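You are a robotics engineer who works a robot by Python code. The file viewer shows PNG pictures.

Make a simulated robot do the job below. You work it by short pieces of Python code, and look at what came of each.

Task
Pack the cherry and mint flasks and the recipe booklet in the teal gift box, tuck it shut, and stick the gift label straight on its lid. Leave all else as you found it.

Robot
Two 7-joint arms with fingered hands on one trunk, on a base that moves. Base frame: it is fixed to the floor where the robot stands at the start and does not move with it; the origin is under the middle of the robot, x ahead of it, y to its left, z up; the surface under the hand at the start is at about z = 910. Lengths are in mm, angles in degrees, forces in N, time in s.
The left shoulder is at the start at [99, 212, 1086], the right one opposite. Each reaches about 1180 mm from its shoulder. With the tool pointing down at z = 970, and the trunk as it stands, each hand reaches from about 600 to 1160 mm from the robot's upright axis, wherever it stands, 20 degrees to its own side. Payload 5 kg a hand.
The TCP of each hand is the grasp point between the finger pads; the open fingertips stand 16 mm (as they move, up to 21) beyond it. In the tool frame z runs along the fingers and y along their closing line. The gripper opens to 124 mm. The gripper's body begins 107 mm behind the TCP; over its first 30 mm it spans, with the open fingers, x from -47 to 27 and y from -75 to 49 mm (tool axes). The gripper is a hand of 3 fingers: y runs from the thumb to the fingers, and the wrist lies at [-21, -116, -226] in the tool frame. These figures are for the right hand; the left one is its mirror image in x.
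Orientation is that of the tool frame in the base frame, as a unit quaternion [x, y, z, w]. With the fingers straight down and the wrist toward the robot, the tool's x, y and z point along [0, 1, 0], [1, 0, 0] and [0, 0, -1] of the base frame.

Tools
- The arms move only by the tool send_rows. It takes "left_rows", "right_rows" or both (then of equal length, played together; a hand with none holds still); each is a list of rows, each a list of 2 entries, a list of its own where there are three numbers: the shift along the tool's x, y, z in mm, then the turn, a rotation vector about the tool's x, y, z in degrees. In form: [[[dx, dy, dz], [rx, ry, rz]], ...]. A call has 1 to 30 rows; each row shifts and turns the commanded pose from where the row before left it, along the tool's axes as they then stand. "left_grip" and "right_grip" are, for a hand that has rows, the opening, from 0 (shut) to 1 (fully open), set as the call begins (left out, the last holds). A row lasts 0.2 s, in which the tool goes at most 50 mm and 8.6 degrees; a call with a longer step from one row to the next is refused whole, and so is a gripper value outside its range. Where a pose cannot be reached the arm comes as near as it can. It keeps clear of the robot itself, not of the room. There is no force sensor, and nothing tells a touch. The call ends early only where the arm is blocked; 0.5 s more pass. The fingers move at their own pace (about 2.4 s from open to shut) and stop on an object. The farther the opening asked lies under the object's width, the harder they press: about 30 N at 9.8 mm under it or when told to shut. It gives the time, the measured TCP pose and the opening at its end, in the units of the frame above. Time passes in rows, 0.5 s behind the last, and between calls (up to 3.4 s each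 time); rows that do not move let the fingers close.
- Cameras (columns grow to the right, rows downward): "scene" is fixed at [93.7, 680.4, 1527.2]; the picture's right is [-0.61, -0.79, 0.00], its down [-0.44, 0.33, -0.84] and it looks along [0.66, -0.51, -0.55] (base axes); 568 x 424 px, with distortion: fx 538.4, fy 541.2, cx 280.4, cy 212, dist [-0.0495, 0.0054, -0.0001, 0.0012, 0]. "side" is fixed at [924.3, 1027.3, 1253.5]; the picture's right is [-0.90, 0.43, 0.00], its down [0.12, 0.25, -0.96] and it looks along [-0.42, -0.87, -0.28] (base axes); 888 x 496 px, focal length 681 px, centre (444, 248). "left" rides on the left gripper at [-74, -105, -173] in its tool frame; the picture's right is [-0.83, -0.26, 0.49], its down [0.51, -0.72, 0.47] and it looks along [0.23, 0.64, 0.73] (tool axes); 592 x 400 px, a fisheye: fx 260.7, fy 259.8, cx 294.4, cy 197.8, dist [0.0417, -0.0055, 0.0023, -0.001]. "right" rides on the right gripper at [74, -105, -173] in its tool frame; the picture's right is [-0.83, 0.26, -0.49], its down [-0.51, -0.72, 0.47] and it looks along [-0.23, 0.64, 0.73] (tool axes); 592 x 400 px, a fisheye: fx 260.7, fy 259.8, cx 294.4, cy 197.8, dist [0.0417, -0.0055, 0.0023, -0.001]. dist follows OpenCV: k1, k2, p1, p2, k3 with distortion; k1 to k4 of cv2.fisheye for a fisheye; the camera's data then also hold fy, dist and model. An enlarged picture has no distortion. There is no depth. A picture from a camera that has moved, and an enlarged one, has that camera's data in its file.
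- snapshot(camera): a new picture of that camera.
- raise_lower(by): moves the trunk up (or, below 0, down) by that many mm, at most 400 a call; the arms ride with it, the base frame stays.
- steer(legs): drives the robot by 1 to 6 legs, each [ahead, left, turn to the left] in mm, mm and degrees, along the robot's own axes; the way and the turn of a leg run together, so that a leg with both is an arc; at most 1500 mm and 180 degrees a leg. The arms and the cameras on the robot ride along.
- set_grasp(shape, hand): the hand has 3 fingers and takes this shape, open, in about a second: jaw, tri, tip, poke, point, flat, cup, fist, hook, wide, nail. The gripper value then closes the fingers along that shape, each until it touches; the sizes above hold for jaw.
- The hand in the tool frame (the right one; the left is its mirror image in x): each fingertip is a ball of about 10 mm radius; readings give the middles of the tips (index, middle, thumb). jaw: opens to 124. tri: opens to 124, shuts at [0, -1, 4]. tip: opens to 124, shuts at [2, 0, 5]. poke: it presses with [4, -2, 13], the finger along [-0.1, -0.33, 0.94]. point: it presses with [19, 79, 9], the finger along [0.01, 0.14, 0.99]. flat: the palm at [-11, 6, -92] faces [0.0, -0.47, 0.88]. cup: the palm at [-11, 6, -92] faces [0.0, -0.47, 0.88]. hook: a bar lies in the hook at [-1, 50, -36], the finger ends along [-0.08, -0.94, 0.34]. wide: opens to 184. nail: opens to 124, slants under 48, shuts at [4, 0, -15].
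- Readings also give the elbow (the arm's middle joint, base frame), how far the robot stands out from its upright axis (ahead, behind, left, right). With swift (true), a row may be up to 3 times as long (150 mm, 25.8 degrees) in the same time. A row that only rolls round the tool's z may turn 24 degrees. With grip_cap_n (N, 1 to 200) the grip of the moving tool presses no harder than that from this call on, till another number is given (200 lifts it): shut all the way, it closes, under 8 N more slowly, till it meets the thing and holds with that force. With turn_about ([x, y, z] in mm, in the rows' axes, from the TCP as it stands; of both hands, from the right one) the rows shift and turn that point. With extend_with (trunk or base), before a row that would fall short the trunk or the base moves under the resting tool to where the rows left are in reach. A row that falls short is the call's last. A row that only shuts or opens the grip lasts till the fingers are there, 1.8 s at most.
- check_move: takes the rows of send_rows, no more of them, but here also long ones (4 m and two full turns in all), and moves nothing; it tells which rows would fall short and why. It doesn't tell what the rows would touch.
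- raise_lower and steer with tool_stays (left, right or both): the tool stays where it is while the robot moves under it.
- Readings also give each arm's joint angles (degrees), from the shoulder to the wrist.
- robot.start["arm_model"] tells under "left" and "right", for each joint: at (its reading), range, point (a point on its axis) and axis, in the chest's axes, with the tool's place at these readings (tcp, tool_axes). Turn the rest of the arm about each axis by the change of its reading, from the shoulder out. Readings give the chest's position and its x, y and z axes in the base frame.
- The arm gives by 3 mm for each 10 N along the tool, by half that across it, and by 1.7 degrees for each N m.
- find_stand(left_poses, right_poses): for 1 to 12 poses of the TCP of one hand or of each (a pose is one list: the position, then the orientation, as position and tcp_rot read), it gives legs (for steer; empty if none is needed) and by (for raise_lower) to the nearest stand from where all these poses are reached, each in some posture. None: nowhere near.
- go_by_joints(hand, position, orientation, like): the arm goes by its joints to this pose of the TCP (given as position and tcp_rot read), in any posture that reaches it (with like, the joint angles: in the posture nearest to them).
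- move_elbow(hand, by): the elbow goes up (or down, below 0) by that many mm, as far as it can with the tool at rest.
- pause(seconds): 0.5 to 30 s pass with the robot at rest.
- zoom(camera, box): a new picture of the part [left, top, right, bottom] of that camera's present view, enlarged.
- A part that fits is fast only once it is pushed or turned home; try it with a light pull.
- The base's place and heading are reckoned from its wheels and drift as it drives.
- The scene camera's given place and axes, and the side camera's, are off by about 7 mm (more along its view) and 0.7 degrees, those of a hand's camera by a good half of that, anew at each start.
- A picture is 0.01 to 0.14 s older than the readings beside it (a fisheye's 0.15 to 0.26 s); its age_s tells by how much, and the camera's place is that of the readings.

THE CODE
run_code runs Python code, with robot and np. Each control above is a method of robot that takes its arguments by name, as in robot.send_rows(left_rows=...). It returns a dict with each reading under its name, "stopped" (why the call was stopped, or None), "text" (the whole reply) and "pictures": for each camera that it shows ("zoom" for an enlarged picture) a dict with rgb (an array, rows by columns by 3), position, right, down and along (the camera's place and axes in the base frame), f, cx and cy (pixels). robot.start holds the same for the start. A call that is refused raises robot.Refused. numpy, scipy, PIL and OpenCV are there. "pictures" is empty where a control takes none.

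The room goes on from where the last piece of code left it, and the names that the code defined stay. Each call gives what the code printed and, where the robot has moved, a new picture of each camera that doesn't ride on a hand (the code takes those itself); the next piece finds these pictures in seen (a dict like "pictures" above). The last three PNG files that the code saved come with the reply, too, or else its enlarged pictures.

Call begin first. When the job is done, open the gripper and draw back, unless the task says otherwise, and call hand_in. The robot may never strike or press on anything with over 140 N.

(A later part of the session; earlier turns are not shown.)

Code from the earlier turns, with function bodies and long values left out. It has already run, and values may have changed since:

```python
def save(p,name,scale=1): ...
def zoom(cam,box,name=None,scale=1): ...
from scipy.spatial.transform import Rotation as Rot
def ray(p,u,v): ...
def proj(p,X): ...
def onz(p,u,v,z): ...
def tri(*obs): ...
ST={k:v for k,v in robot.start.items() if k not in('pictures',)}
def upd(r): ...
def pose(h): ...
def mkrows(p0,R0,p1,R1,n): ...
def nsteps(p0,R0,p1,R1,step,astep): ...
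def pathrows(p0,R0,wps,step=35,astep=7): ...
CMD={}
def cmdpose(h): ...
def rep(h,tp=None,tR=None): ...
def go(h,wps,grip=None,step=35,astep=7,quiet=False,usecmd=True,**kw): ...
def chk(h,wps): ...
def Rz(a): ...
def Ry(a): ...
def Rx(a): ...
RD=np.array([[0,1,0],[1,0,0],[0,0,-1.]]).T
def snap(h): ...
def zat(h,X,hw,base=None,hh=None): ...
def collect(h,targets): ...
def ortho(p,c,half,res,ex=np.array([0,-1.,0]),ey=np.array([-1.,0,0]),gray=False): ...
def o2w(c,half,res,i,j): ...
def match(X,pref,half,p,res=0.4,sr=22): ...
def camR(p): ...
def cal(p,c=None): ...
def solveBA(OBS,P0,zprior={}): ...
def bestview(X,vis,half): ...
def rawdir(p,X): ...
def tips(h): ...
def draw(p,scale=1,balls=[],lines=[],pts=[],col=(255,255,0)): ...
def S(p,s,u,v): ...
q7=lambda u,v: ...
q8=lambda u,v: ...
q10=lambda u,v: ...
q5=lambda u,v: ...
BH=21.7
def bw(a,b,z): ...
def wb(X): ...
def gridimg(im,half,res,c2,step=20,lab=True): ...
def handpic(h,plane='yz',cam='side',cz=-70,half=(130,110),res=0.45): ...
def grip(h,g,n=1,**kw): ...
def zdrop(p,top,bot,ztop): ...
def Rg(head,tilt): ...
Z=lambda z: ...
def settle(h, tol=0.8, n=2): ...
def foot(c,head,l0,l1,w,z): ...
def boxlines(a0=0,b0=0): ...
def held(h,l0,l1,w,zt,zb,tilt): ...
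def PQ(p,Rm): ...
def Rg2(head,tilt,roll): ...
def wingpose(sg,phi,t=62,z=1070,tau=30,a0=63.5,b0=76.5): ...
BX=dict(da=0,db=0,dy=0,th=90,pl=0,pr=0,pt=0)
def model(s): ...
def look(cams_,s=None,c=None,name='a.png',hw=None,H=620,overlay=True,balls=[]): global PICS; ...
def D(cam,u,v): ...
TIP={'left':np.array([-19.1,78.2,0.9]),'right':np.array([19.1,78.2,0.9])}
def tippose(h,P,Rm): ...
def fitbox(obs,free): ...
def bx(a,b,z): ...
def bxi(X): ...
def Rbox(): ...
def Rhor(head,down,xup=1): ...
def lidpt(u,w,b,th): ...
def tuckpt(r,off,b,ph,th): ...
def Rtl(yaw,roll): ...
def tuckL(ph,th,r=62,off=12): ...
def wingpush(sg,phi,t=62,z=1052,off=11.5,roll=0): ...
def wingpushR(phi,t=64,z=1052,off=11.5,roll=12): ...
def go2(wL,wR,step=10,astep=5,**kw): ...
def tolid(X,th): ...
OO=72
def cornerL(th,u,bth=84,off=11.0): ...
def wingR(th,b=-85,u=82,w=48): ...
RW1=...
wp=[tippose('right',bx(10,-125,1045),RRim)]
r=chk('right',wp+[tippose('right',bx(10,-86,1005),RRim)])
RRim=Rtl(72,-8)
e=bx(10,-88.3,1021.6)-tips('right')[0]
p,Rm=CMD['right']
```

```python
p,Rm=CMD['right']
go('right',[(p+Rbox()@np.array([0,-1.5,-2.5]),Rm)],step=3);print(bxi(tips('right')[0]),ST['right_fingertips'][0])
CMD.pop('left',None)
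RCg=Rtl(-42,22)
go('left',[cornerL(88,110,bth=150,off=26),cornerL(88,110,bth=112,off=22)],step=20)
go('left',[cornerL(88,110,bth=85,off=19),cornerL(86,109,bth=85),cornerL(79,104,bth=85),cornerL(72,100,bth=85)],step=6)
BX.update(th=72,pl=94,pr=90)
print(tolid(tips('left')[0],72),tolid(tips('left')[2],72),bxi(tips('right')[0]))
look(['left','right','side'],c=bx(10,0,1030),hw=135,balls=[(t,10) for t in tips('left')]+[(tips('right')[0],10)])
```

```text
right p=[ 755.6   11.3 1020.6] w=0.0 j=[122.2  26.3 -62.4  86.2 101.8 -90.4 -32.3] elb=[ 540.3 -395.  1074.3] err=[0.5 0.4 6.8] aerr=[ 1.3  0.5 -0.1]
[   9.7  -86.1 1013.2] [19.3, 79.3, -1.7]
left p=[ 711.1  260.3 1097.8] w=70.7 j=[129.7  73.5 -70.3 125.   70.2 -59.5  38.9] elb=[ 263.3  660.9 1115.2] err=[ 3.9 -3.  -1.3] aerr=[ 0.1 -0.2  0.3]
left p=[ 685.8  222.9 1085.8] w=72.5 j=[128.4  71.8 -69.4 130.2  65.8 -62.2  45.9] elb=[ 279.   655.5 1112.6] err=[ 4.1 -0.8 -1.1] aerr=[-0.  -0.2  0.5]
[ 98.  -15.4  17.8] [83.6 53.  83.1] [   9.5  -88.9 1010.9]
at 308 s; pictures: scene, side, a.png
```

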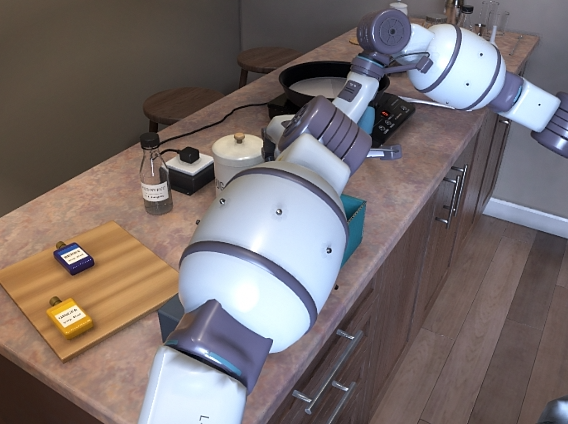

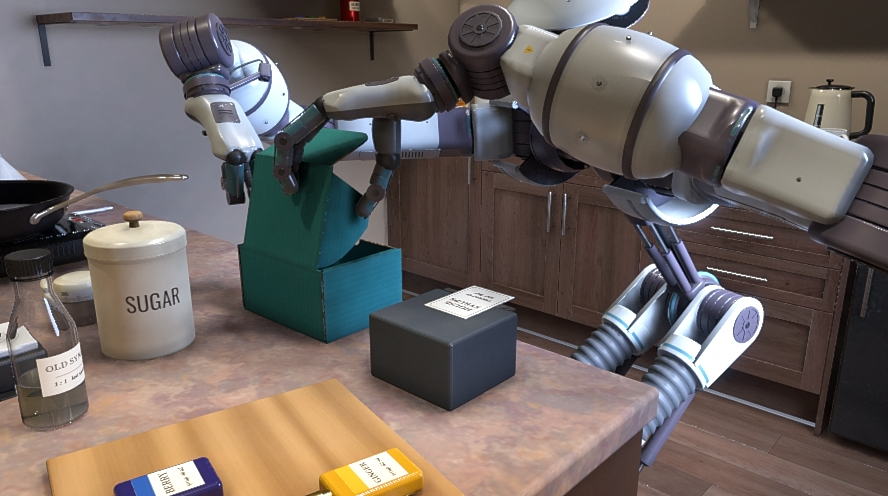

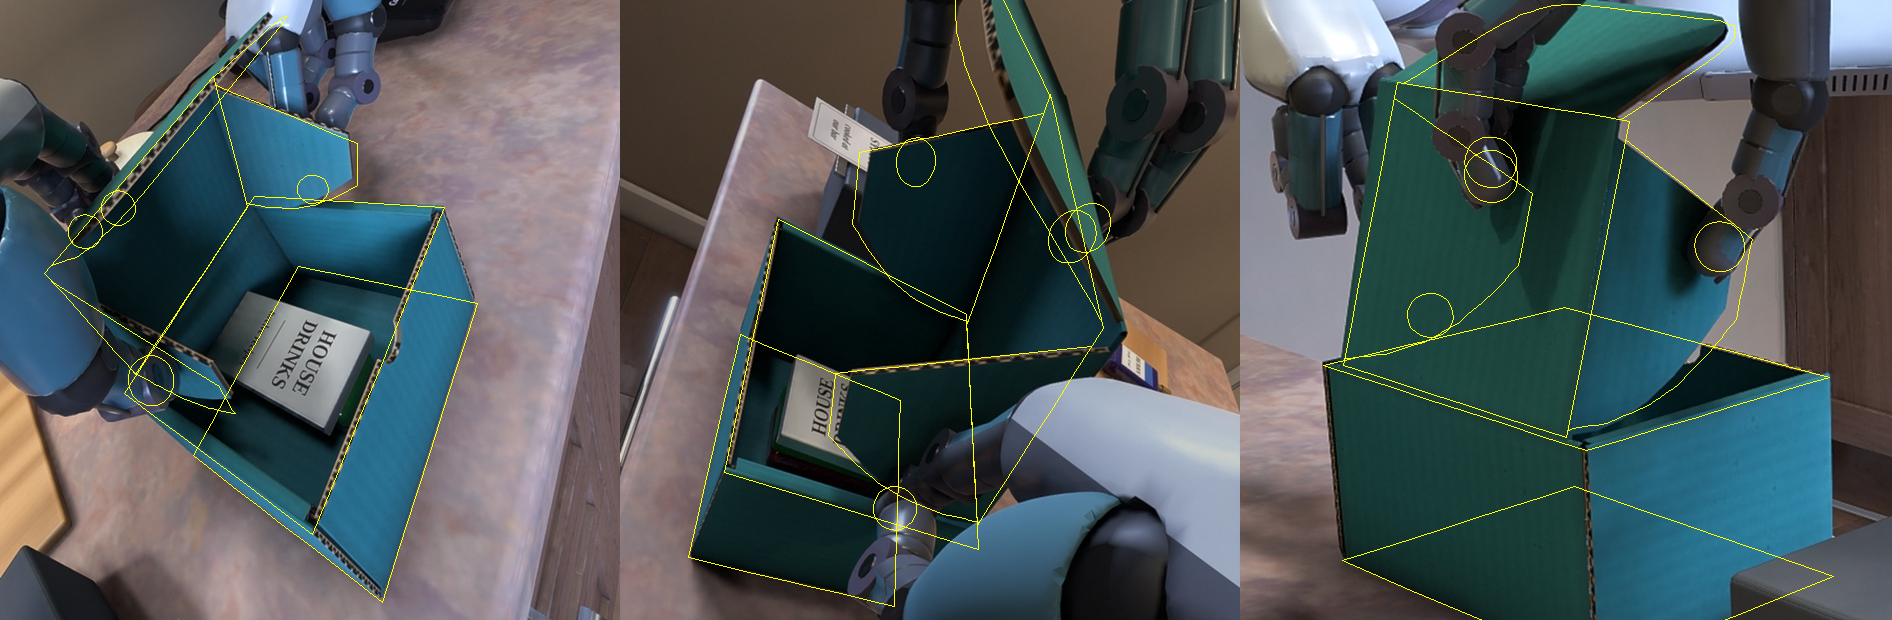

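```python
go('left',[cornerL(65,95,bth=85.5),cornerL(57,90,bth=85.5)],step=5)
BX.update(th=60)
print(tolid(tips('left')[0],60),tolid(tips('left')[2],60),bxi(tips('right')[0]))
look(['left','right','side'],c=bx(10,0,1020),hw=125,balls=[(t,10) for t in tips('left')]+[(tips('right')[0],10)])
```

```text
left p=[ 668.7  213.9 1069.5] w=71.8 j=[126.9  72.9 -69.4 133.6  63.4 -62.1  48.8] elb=[ 268.4  654.6 1107.8] err=[ 5.1 -2.9 -0.4] aerr=[-0.1 -0.3  0.4]
[87.8 -9.3 18.1] [88.2 59.3 81.3] [  10.6  -87.1 1011.8]
at 310 s; pictures: scene, side, a.png
```

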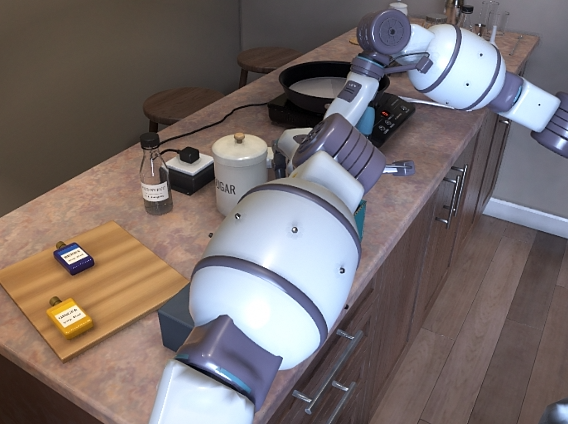

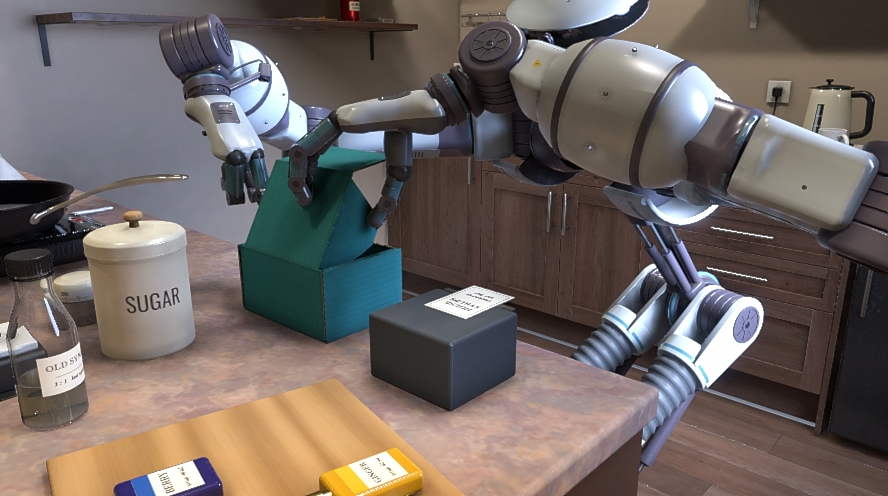

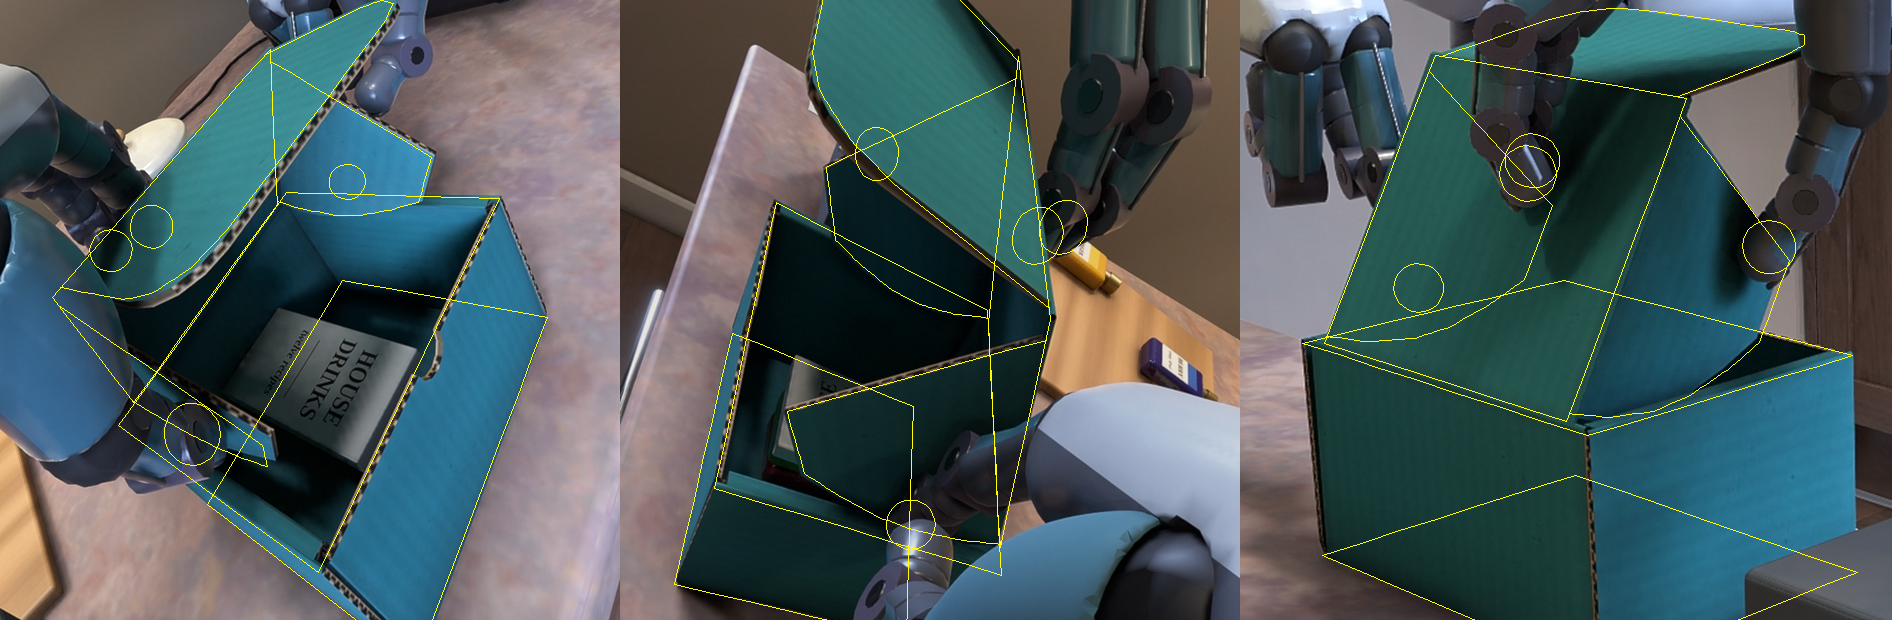

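```python
go('left',[cornerL(51,88,bth=86),cornerL(46,86,bth=87)],step=5)
II=np.array([-8.5,OO/2+10,4.5])
def idxL(th,u,b,Rm,off=11.0): return lidpt(u,-off,b,th)-Rm@II,Rm
p,Rm=CMD['left'];b0=bxi(p+Rm@II)[1];print(b0)
RP=Rtl(-75,0)
def slerp(A,B,f): return A@Rot.from_rotvec(f*Rot.from_matrix(A.T@B).as_rotvec()).as_matrix()
wp=[idxL(46,86,b0,slerp(RCg,RP,f)) for f in (0.2,0.4,0.6,0.8,1.0)]+[idxL(40,90,b0,RP),idxL(34,92,b0,RP)]
r=chk('left',wp+[idxL(10,100,b0,RP)])
if 'every row' in r['text']: go('left',wp,step=7,astep=4)
BX.update(th=36,pl=88,pr=88)
print(tolid(tips('left')[0],36),tolid(tips('left')[2],36),bxi(tips('right')[0]))
look(['left','right','side'],c=bx(0,0,1010),hw=135,balls=[(t,10) for t in tips('left')]+[(tips('right')[0],10)])
```

```text
left p=[ 655.3  211.8 1057.3] w=71.8 j=[126.3  74.1 -70.7 135.9  61.5 -61.4  50.6] elb=[ 260.8  660.2 1109.9] err=[ 3.4 -1.9 -0.6] aerr=[-0.1 -0.4  0.5]
23.430353744800847
every row is in reach
left fingertips at the last pose, as now bent (base frame): [[654.0, 172.0, 1028.0], [672.0, 187.0, 1028.0], [604.0, 251.0, 1029.0]]
left p=[ 658.9  222.5 1065.4] w=71.8 j=[131.9  65.2 -71.1 114.9 102.8 -73.5   0. ] elb=[ 326.1  632.1 1125.6] err=[ 6.1 -3.  -1.2] aerr=[ 0.  -0.4  0.3]
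[88.6 -8.7 18.8] [100.6  -0.2 108.6] [   9.8  -92.7 1011.7]
at 315 s; pictures: scene, side, a.png
```

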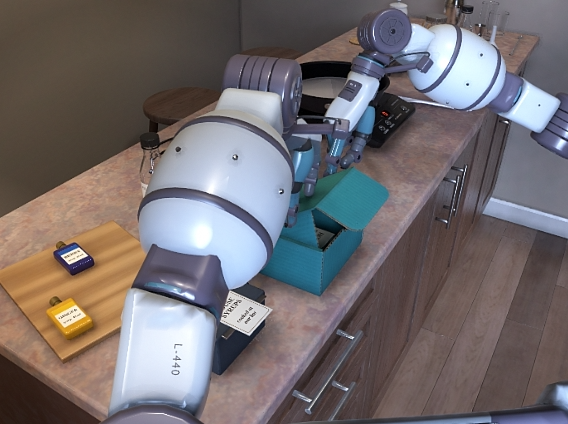

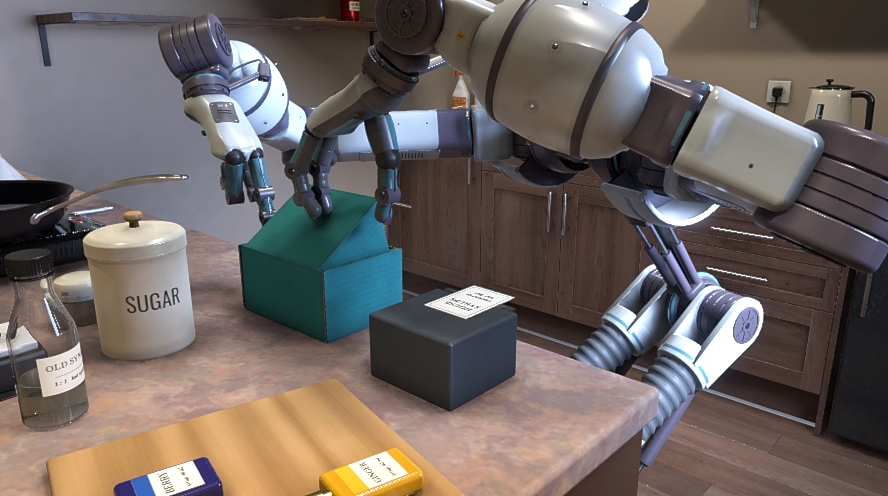

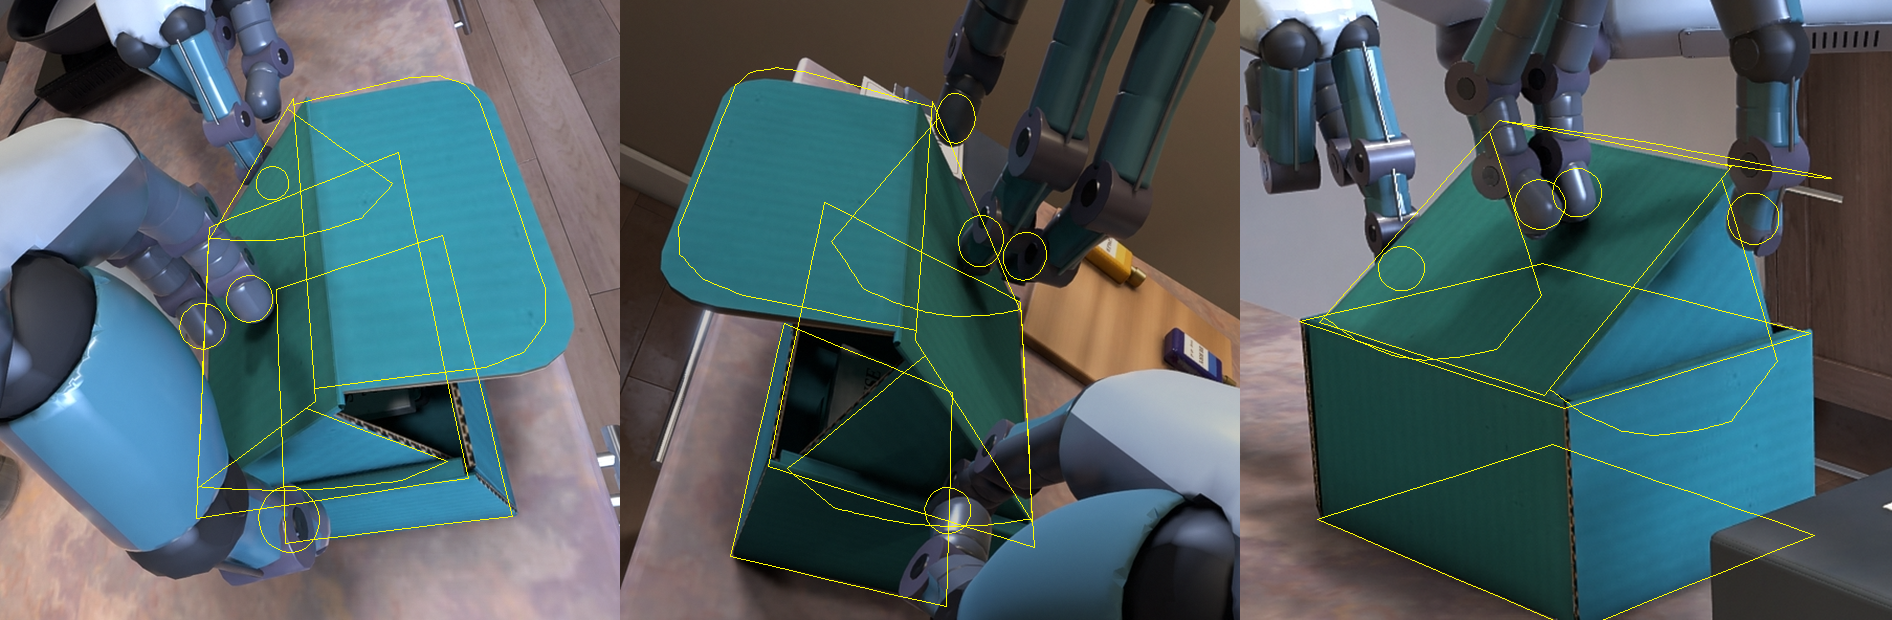

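```python
p,Rm=CMD['right']
go('right',[(p+Rbox()@np.array([0,-3,9]),Rm),(p+Rbox()@np.array([0,-40,22]),Rm)],step=8)
go('left',[idxL(28,95,b0,RP),idxL(22,97,b0,RP)],step=5)
upd(robot.pause(seconds=2))
BX.update(th=20)
look(['left','right','side'],c=bx(0,0,1010),hw=135)
go('left',[idxL(th,97,b0,RP) for th in (30,38,46,54,58)],step=6)
upd(robot.pause(seconds=2))
BX.update(th=48)
look(['left','right','side'],c=bx(0,0,1020),hw=135,name='b.png',balls=[(t,10) for t in tips('left')])
```

```text
right p=[ 772.5  -27.6 1039.1] w=0.0 j=[123.5  27.9 -62.4  83.4 102.7 -93.2 -35.8] elb=[ 537.1 -408.  1087. ] err=[ 2.2 -1.5  3.3] aerr=[-0.3  0.1 -0.1]
left p=[ 642.9  216.6 1052.9] w=71.1 j=[130.8  66.4 -71.  118.  102.  -72.3   1.6] elb=[ 318.1  636.6 1122.7] err=[ 4.7 -3.   0.4] aerr=[ 0.  -0.4  0.1]
left p=[ 683.5  234.4 1094.8] w=71.6 j=[133.9  62.8 -70.7 109.1 104.6 -76.4  -2.9] elb=[ 342.7  622.6 1133.5] err=[ 4.8 -1.8  0.7] aerr=[ 0.  -0.4  0. ]
at 326 s; pictures: scene, side, a.png, b.png
```

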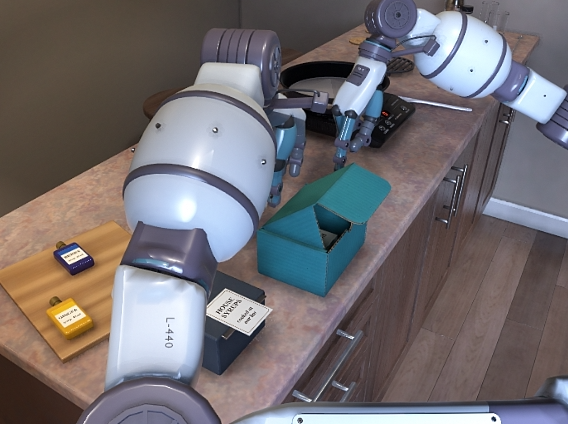

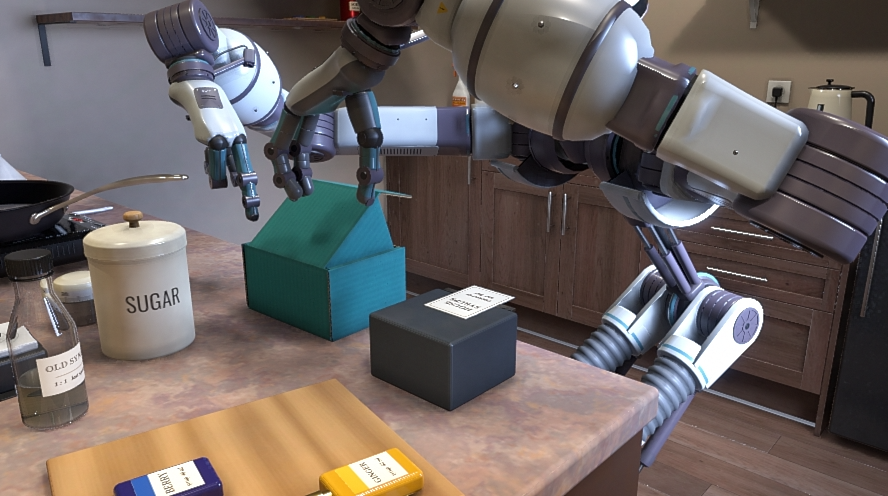

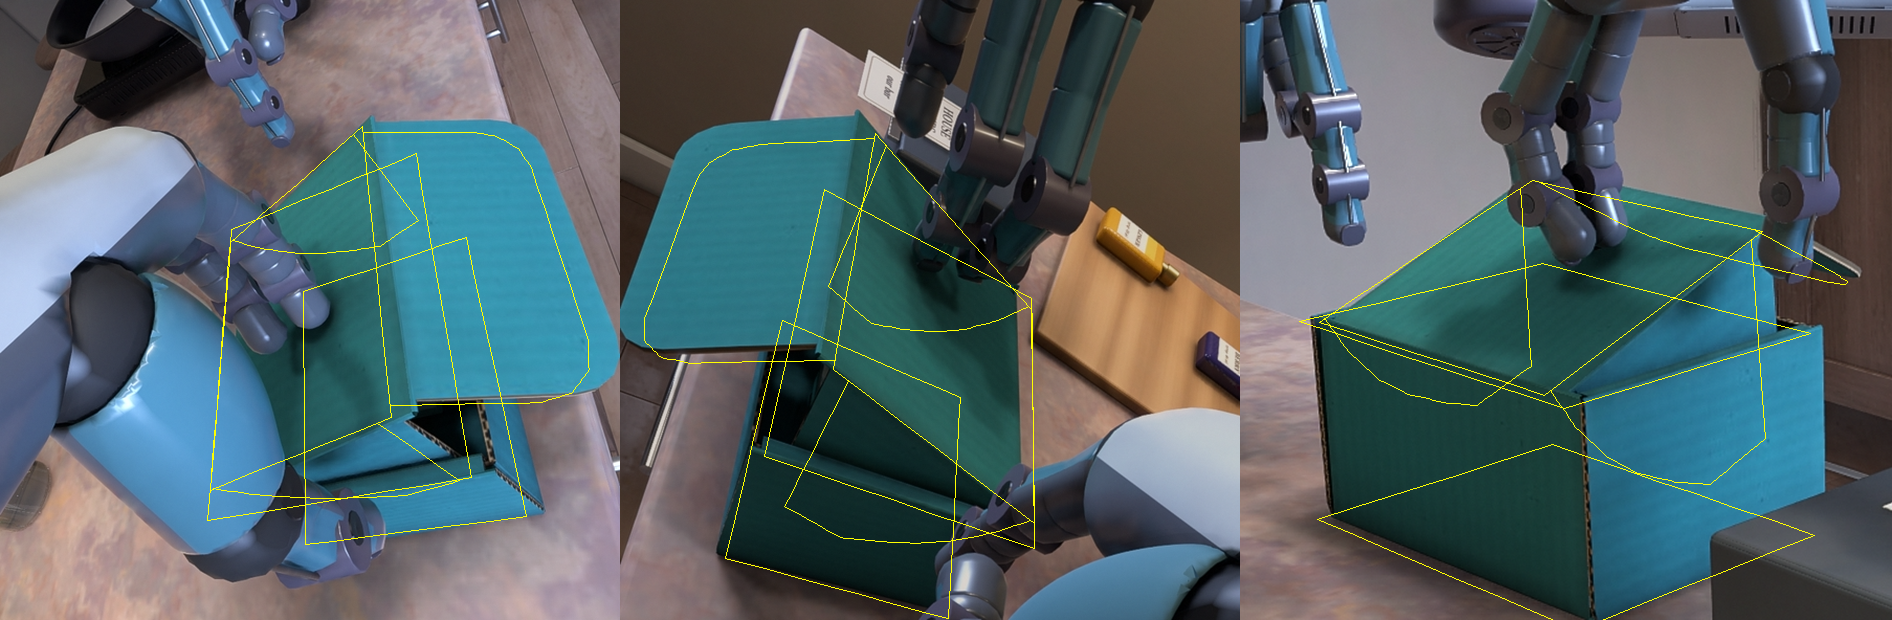

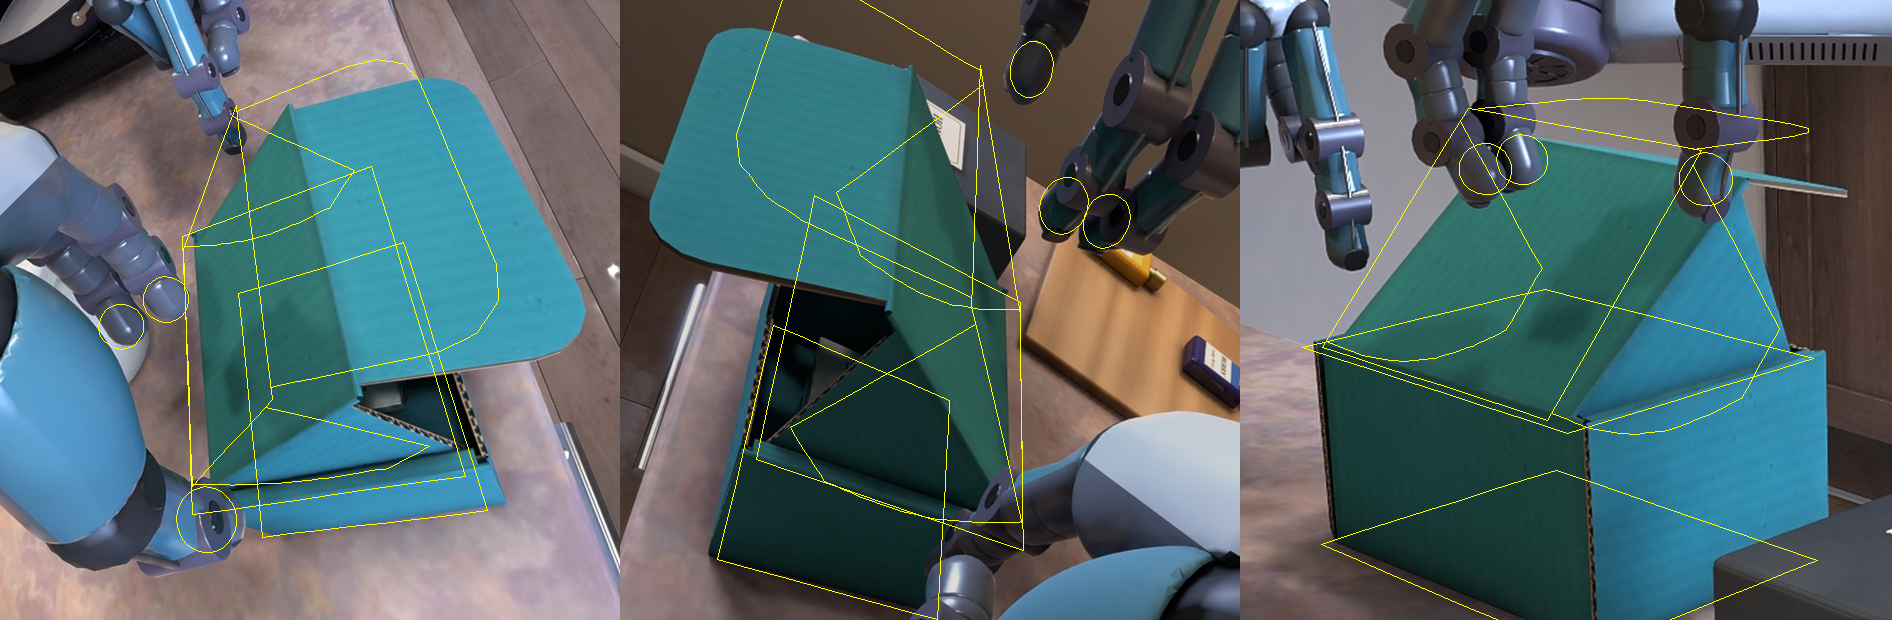

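```python
BX.update(th=38)
fitbox([('BLt',D('side',1588,424)),('BRt',D('side',1314,343)),('FLt',D('side',1826,353)),('BRb',D('side',1333,537)),
        ('lidL',D('side',1746,178)),('lidL',D('left',360,397)),('lidR',D('left',290,105)),('lidL',D('right',911,68)),('lidR',D('right',888,313)),
        ('FLt',D('left',492,463)),('FLb',D('left',505,502)),('FRt',D('right',746,449)),('FRb',D('right',709,552)),
        ('tL',D('left',585,309)),('tR',D('left',466,92)),('tR',D('right',650,206)),('tL',D('right',707,47))],['da','db','dy','th','pt'])
look(['left','scene','side'],c=bx(0,0,1020),hw=135,name='b.png')
```

```text
{'da': -2.7, 'db': -0.7, 'dy': 1.8, 'th': 37.8, 'pl': 88, 'pr': 88, 'pt': 51.0} [1.8 1.5 0.9 2.1 1.  1.4 2.  1.7 1.3 2.7 1.9 3.6 3.6 9.9 7.8 2.7 1.1]
at 326 s; pictures: b.png
```

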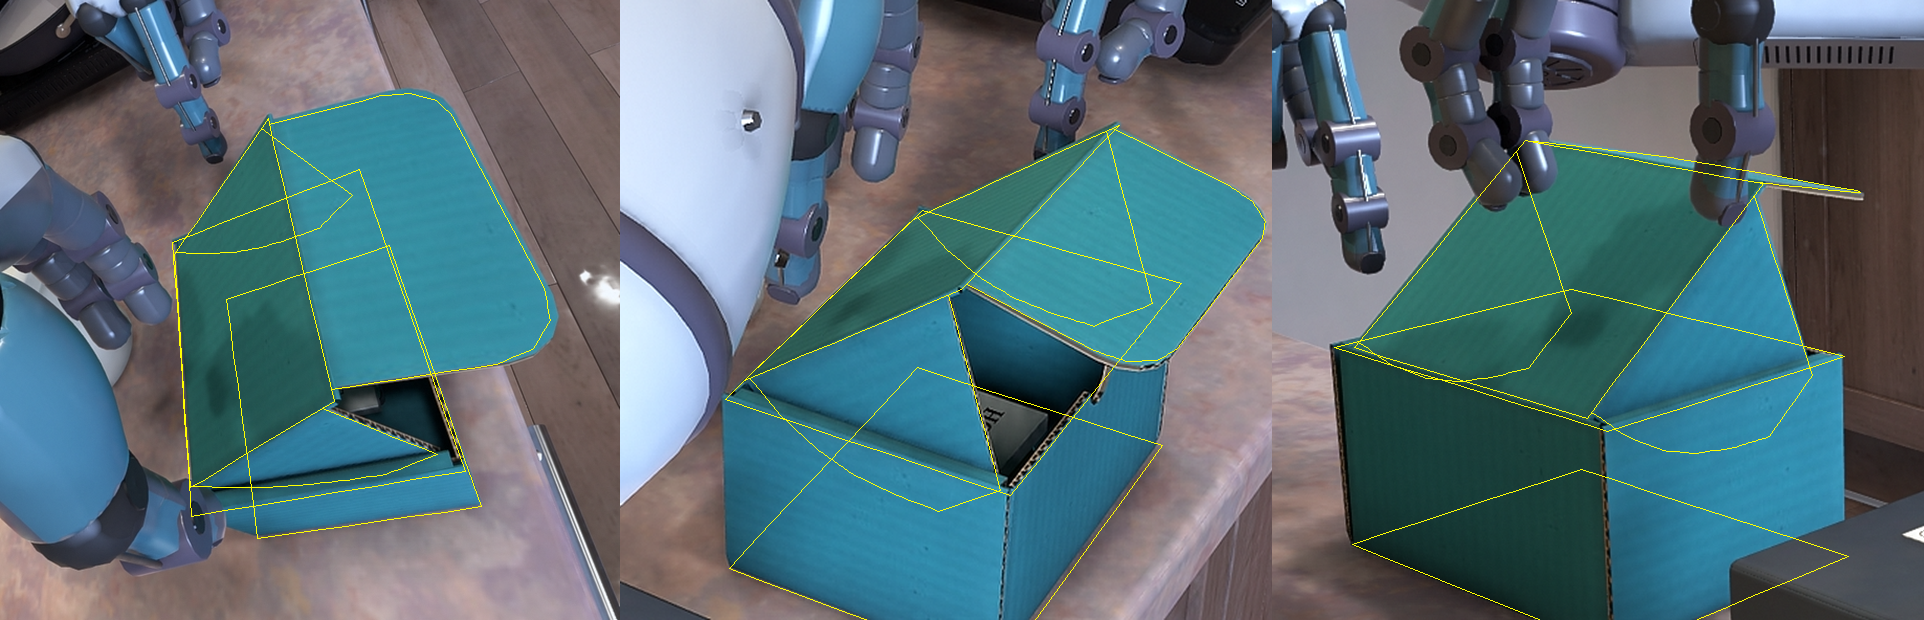

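```python
CMD.clear()
def Rside(tau):
    z=Rbox()@np.array([0,np.cos(np.radians(tau)),-np.sin(np.radians(tau))]);y=Rbox()@np.array([1.,0,0])
    return np.stack([np.cross(y,z),y,z],1)
RS=Rside(40)
go('left',[(pose('left')[0]+Rbox()@np.array([0,40,50]),RP)])
wp=[(bx(-10,-215,1085),slerp(pose('right')[1],RS,0.5)),(bx(0,-185,1065),RS)]
r=chk('right',wp+[(bx(0,-62,962),RS)])
if 'every row' in r['text']:
    go('right',wp,step=25)
    upd(robot.set_grasp(shape='wide',hand='right'));print(ST['right_fingertips'])
    grip('right',0.84,n=4,grip_cap_n=200)
    upd(robot.pause(seconds=0.5))
    look(['right','scene','side'],c=bx(0,-60,1000),hw=190)
```

```text
left p=[ 668.2  269.6 1140.1] w=71.3 j=[137.1  64.7 -68.7 106.5 109.  -81.6  -5.2] elb=[ 325.4  630.7 1149.9] err=[ 0.5 -1.4 -4.5] aerr=[-0.2  0.3  0.1]
every row is in reach
right fingertips at the last pose, as now bent (base frame): [[772.0, 147.0, 977.0], [722.0, 45.0, 996.0], [744.0, 111.0, 1001.0]]
right p=[ 754.9   -9.3 1066. ] w=0.0 j=[111.2  45.2 -57.5 102.4 100.8 -56.4  45.4] elb=[ 446.5 -528.6 1021.7] err=[-0.  -1.5  1. ] aerr=[ 0.1 -0.1  0.2]
[[7.1, 100.8, -19.3], [-15.4, 98.5, -17.3], [3.9, -100.4, -15.2]]
right w 154.1 [[8.8, 85.7, -6.1], [-14.6, 87.8, -5.4], [0.9, -86.6, -7.5]] None
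at 334 s; pictures: scene, side, a.png
```

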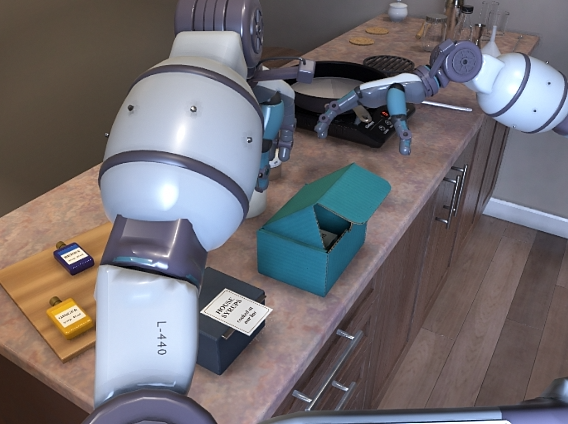

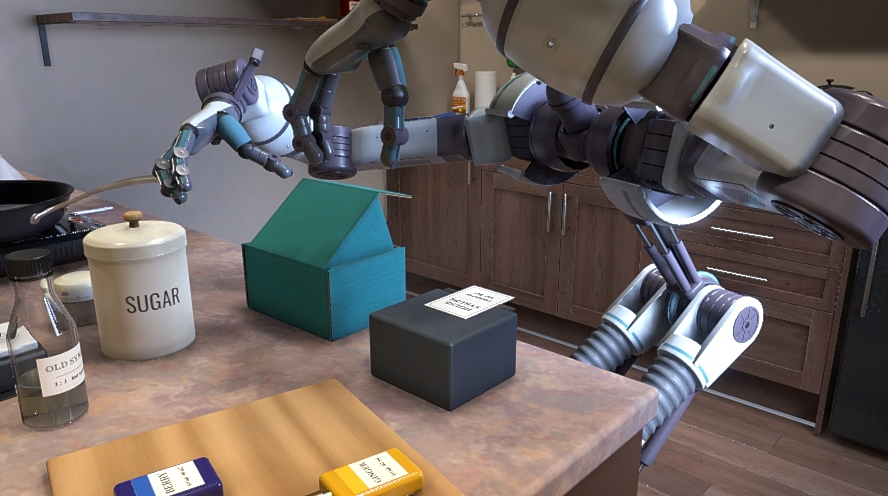

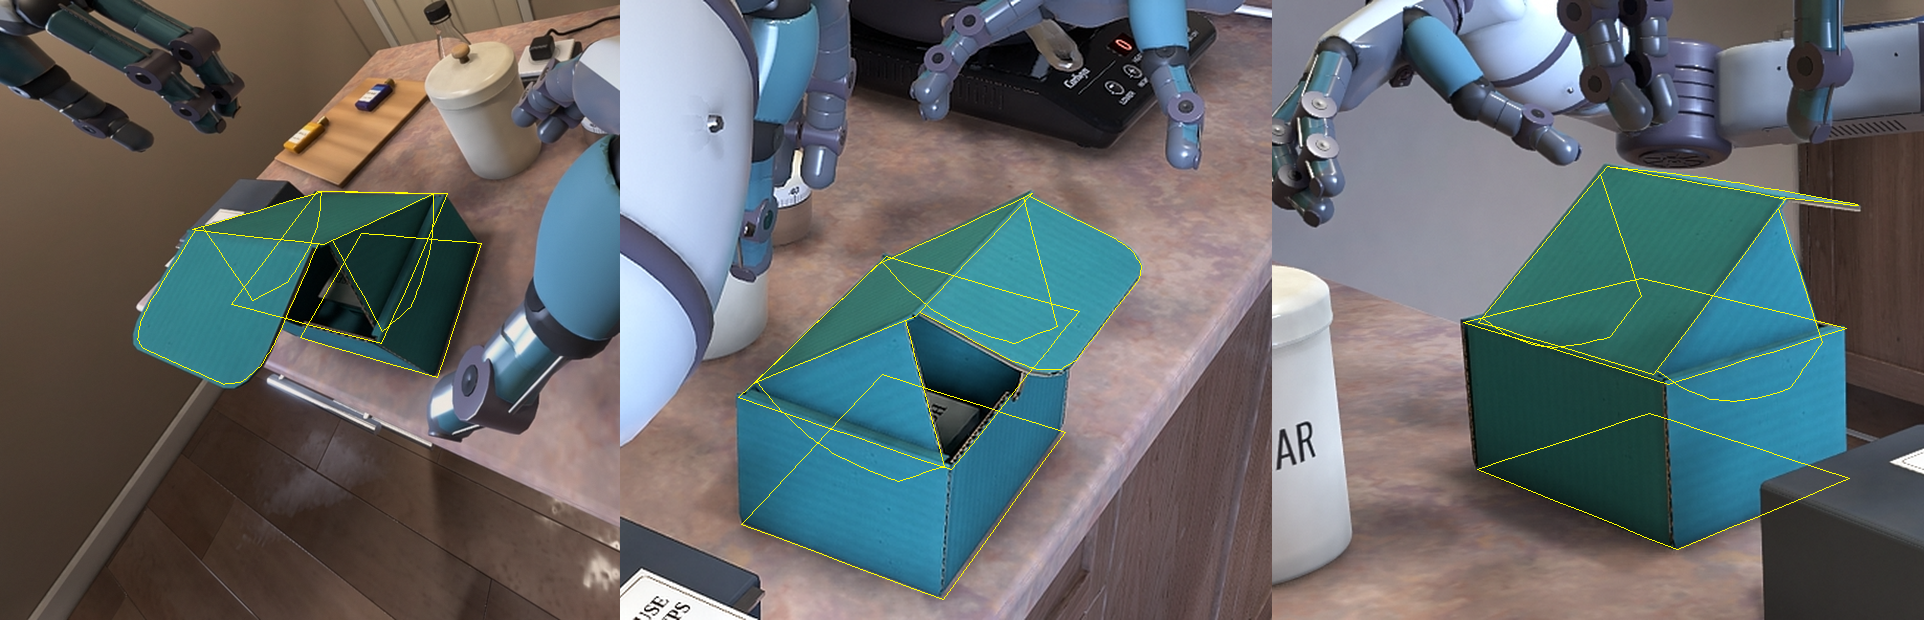

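```python
upd(robot.set_grasp(shape='point',hand='right'));print(ST['right_fingertips'])
go('left',[(bx(40,190,1160),Rtl(-90,0))])
upd(robot.set_grasp(shape='point',hand='left'));print(ST['left_fingertips'])
TIP['right']=np.array([19.0,79.0,-1.0]);TIP['left']=np.array([-19.1,78.5,0.0])
RStop=Rtl(-105,5);RPush=Rtl(88,28)
def pushR(ph,th,r,off=11.5,b=-43): return tippose('right',tuckpt(r,off,b,ph,th),RPush)
PATH=[(52,38,58),(60,38.5,56.5),(70,39.5,55),(80,40.5,53),(90,41.5,51.5),(100,42,50),(107,42,49),(112,42,48)]
wL=[tippose('left',bx(105,60,1080),RStop),tippose('left',bx(100,-18,1040),RStop),tippose('left',bx(90,-18,988),RStop)]
wR=[tippose('right',bx(-90,-150,1110),RPush),pushR(51,38,58,off=35)]
r1=chk('left',wL+[tippose('left',bx(76,-18,988),RStop)]);r2=chk('right',wR+[pushR(*x) for x in PATH]+[pushR(109,30,48)])
```

```text
[[19.8, 78.4, -1.1], [-14.2, -8.5, -66.8], [24.7, 38.7, -32.1]]
left p=[ 642.6  350.6 1156.4] w=71.3 j=[133.9  68.8 -63.1 100.2 118.6 -90.4 -25.7] elb=[ 296.   644.  1134.9] err=[ 0.5 -1.4 -3.6] aerr=[ 0.1  0.1 -0.1]
[[-19.2, 82.5, -1.7], [14.0, -10.2, -63.0], [-22.7, 40.9, -33.1]]
every row is in reach
left fingertips at the last pose, as now bent (base frame): [[758.0, 172.0, 988.0], [776.0, 273.0, 1041.0], [748.0, 214.0, 1016.0]]
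every row is in reach
right fingertips at the last pose, as now bent (base frame): [[639.0, 96.0, 1017.0], [710.0, 6.0, 1037.0], [655.0, 46.0, 1027.0]]
at 338 s; pictures: scene, side
```

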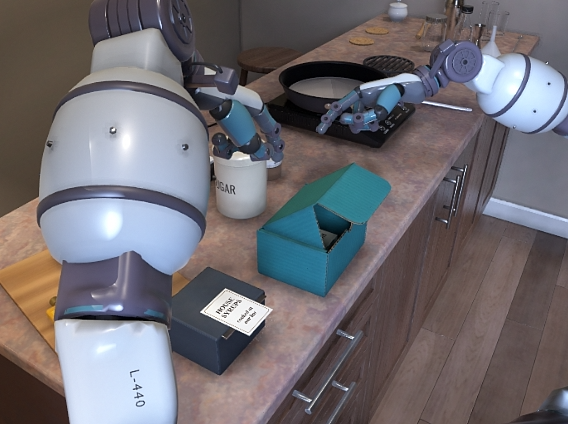

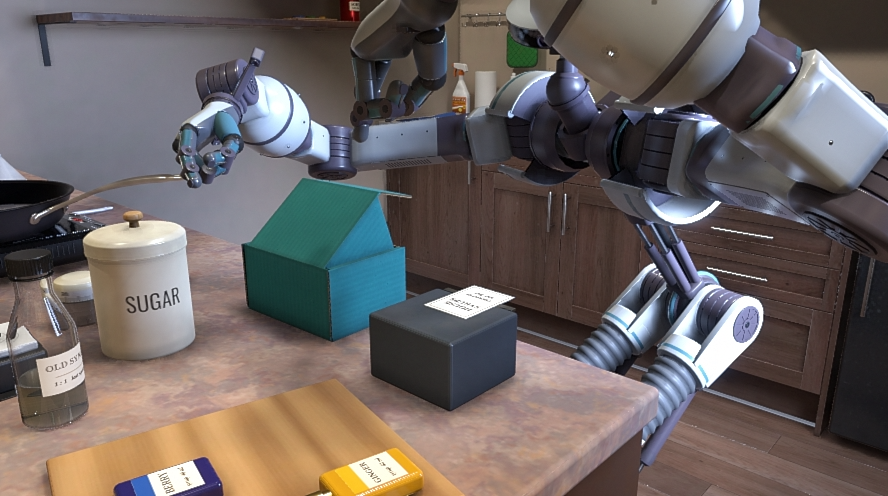

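```python
CMD.clear()
go('left',wL,step=20)
go('right',wR,step=25)
upd(robot.pause(seconds=0.5));print(bxi(tips('left')),bxi(tips('right')))
e=bx(76.5,-18,988)-tips('left')[0];p,Rm=CMD['left'];go('left',[(p+e,Rm)],step=4)
print(bxi(tips('left')[0]))
look(['right','scene','side'],c=bx(0,0,1020),hw=150,balls=[(tips('left')[0],10),(tips('right')[0],10)])
```

```text
left p=[776.8 262.3 983.6] w=0.0 j=[119.4  55.1 -66.6  87.6 117.  -79.6 -48.3] elb=[ 398.7  587.7 1065.4] err=[-1.4  0.9  2.4] aerr=[-0.3  0.1 -0. ]
right p=[ 651.7   28.2 1062.2] w=118.9 j=[104.3  29.9 -42.3  97.8 122.4 -82.2 -42.8] elb=[ 504.  -427.9  953.8] err=[0.8 2.6 1.3] aerr=[-0.3 -0.2 -0.5]
[[  89.9  -16.8  990.3]
 [ 145.5   63.6 1050.5]
 [  97.6   25.4 1018.9]] [[ -97.   -41.4 1098.1]
 [ -69.2 -151.6 1119.4]
 [-102.1  -93.7 1108.5]]
left p=[765.1 257.1 980.9] w=0.0 j=[118.9  56.1 -66.3  90.3 116.8 -78.7 -46.9] elb=[ 393.   588.9 1062.4] err=[-1.2  2.2  2.1] aerr=[-0.3  0.1 -0. ]
[ 76.8 -15.1 988.6]
at 347 s; pictures: scene, side, a.png
```

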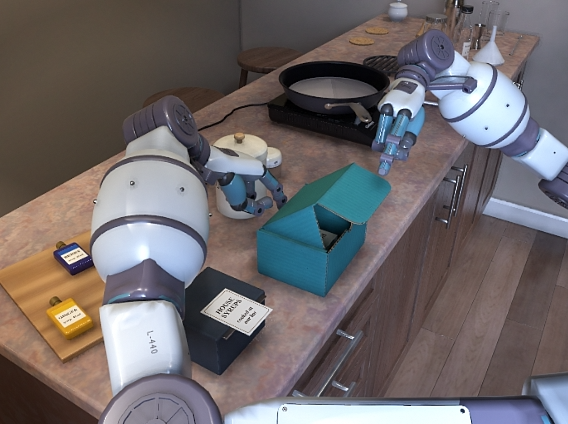

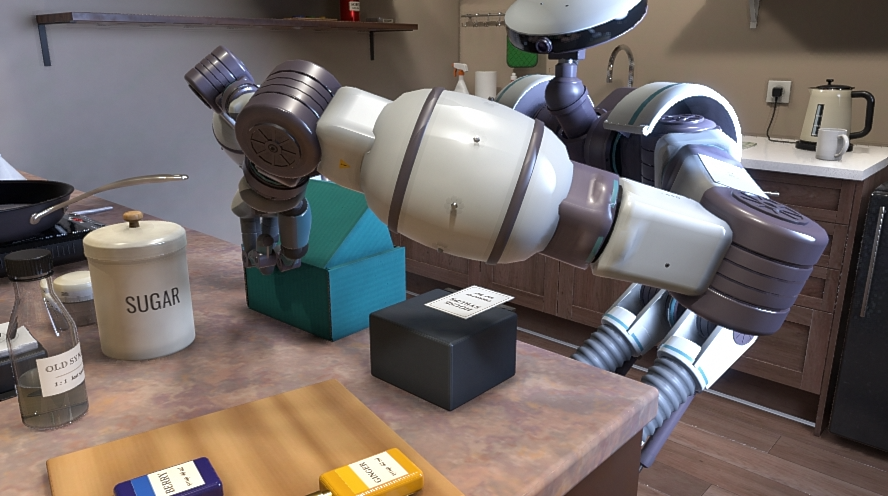

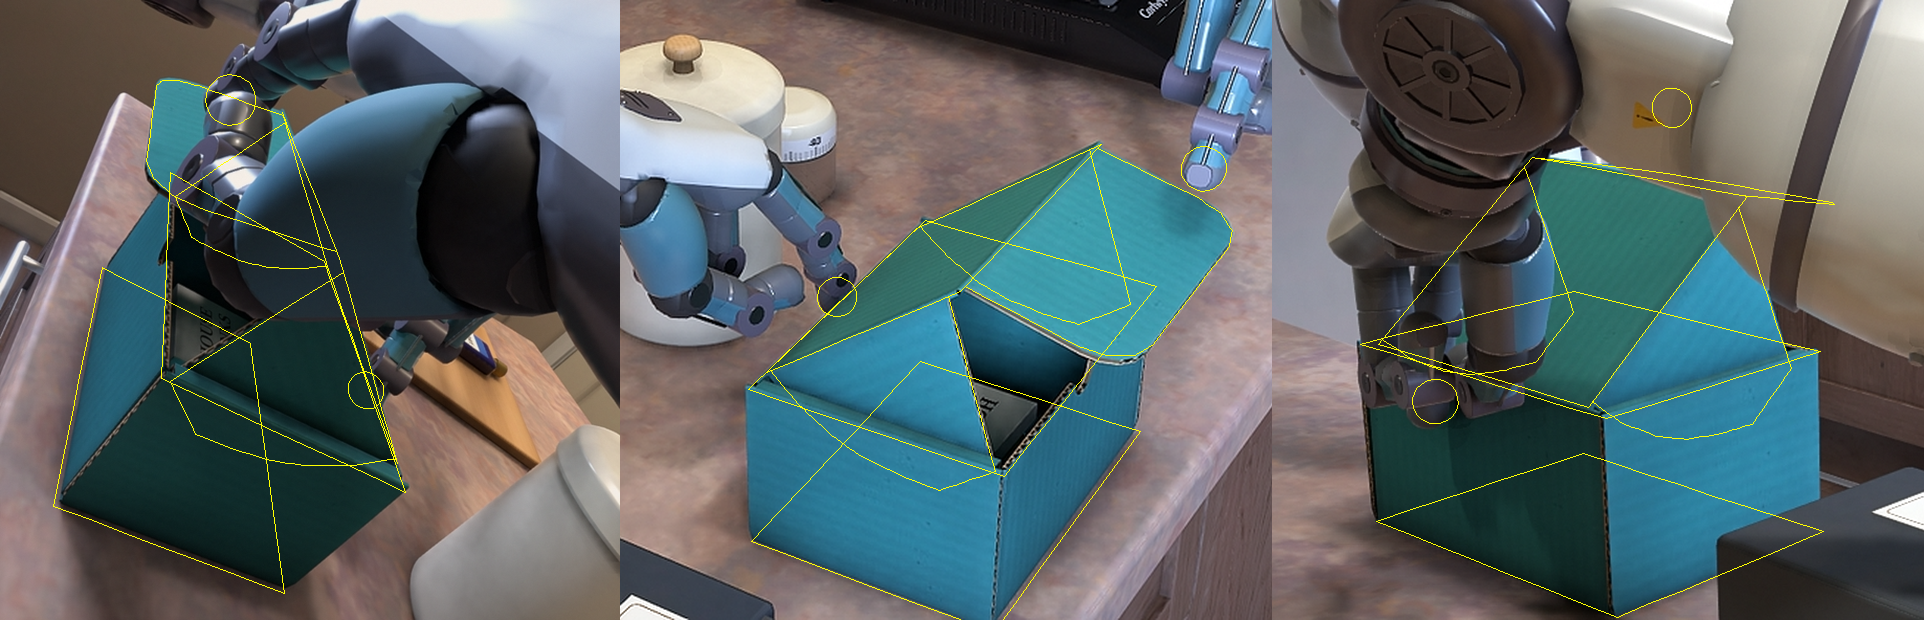

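```python
CMD.pop('right')
go('right',[pushR(51,38,58,off=16)],step=8)
go('right',[pushR(*x) for x in PATH[:4]]+[pushR(86,41,52)],step=4)
BX.update(th=40,pt=86)
print(bxi(tips('left')[0]),bxi(tips('right')[0]),bxi(tuckpt(52,11.5,-43,86,41)))
look(['right','scene'],c=bx(-20,0,1020),hw=120,balls=[(tips('left')[0],10),(tips('right')[0],10)],H=800)
```

```text
right p=[ 654.1   25.7 1041.7] w=118.9 j=[102.5  29.9 -42.4  97.5 121.9 -82.4 -44.8] elb=[ 502.3 -428.3  939.8] err=[-0.8 -1.6 -0.7] aerr=[-0.  -0.1 -0. ]
right p=[ 674.3   34.5 1014.9] w=118.9 j=[101.6  28.5 -43.7  94.2 120.9 -82.7 -48.4] elb=[ 502.3 -417.8  931.6] err=[ 1.7 -0.5 -1.3] aerr=[ 0.1 -0.2  0.3]
[ 78.2 -16.8 988.1] [ -74.5  -45.8 1052.3] [ -75.   -43.  1054.2]
at 351 s; pictures: scene, side, a.png
```

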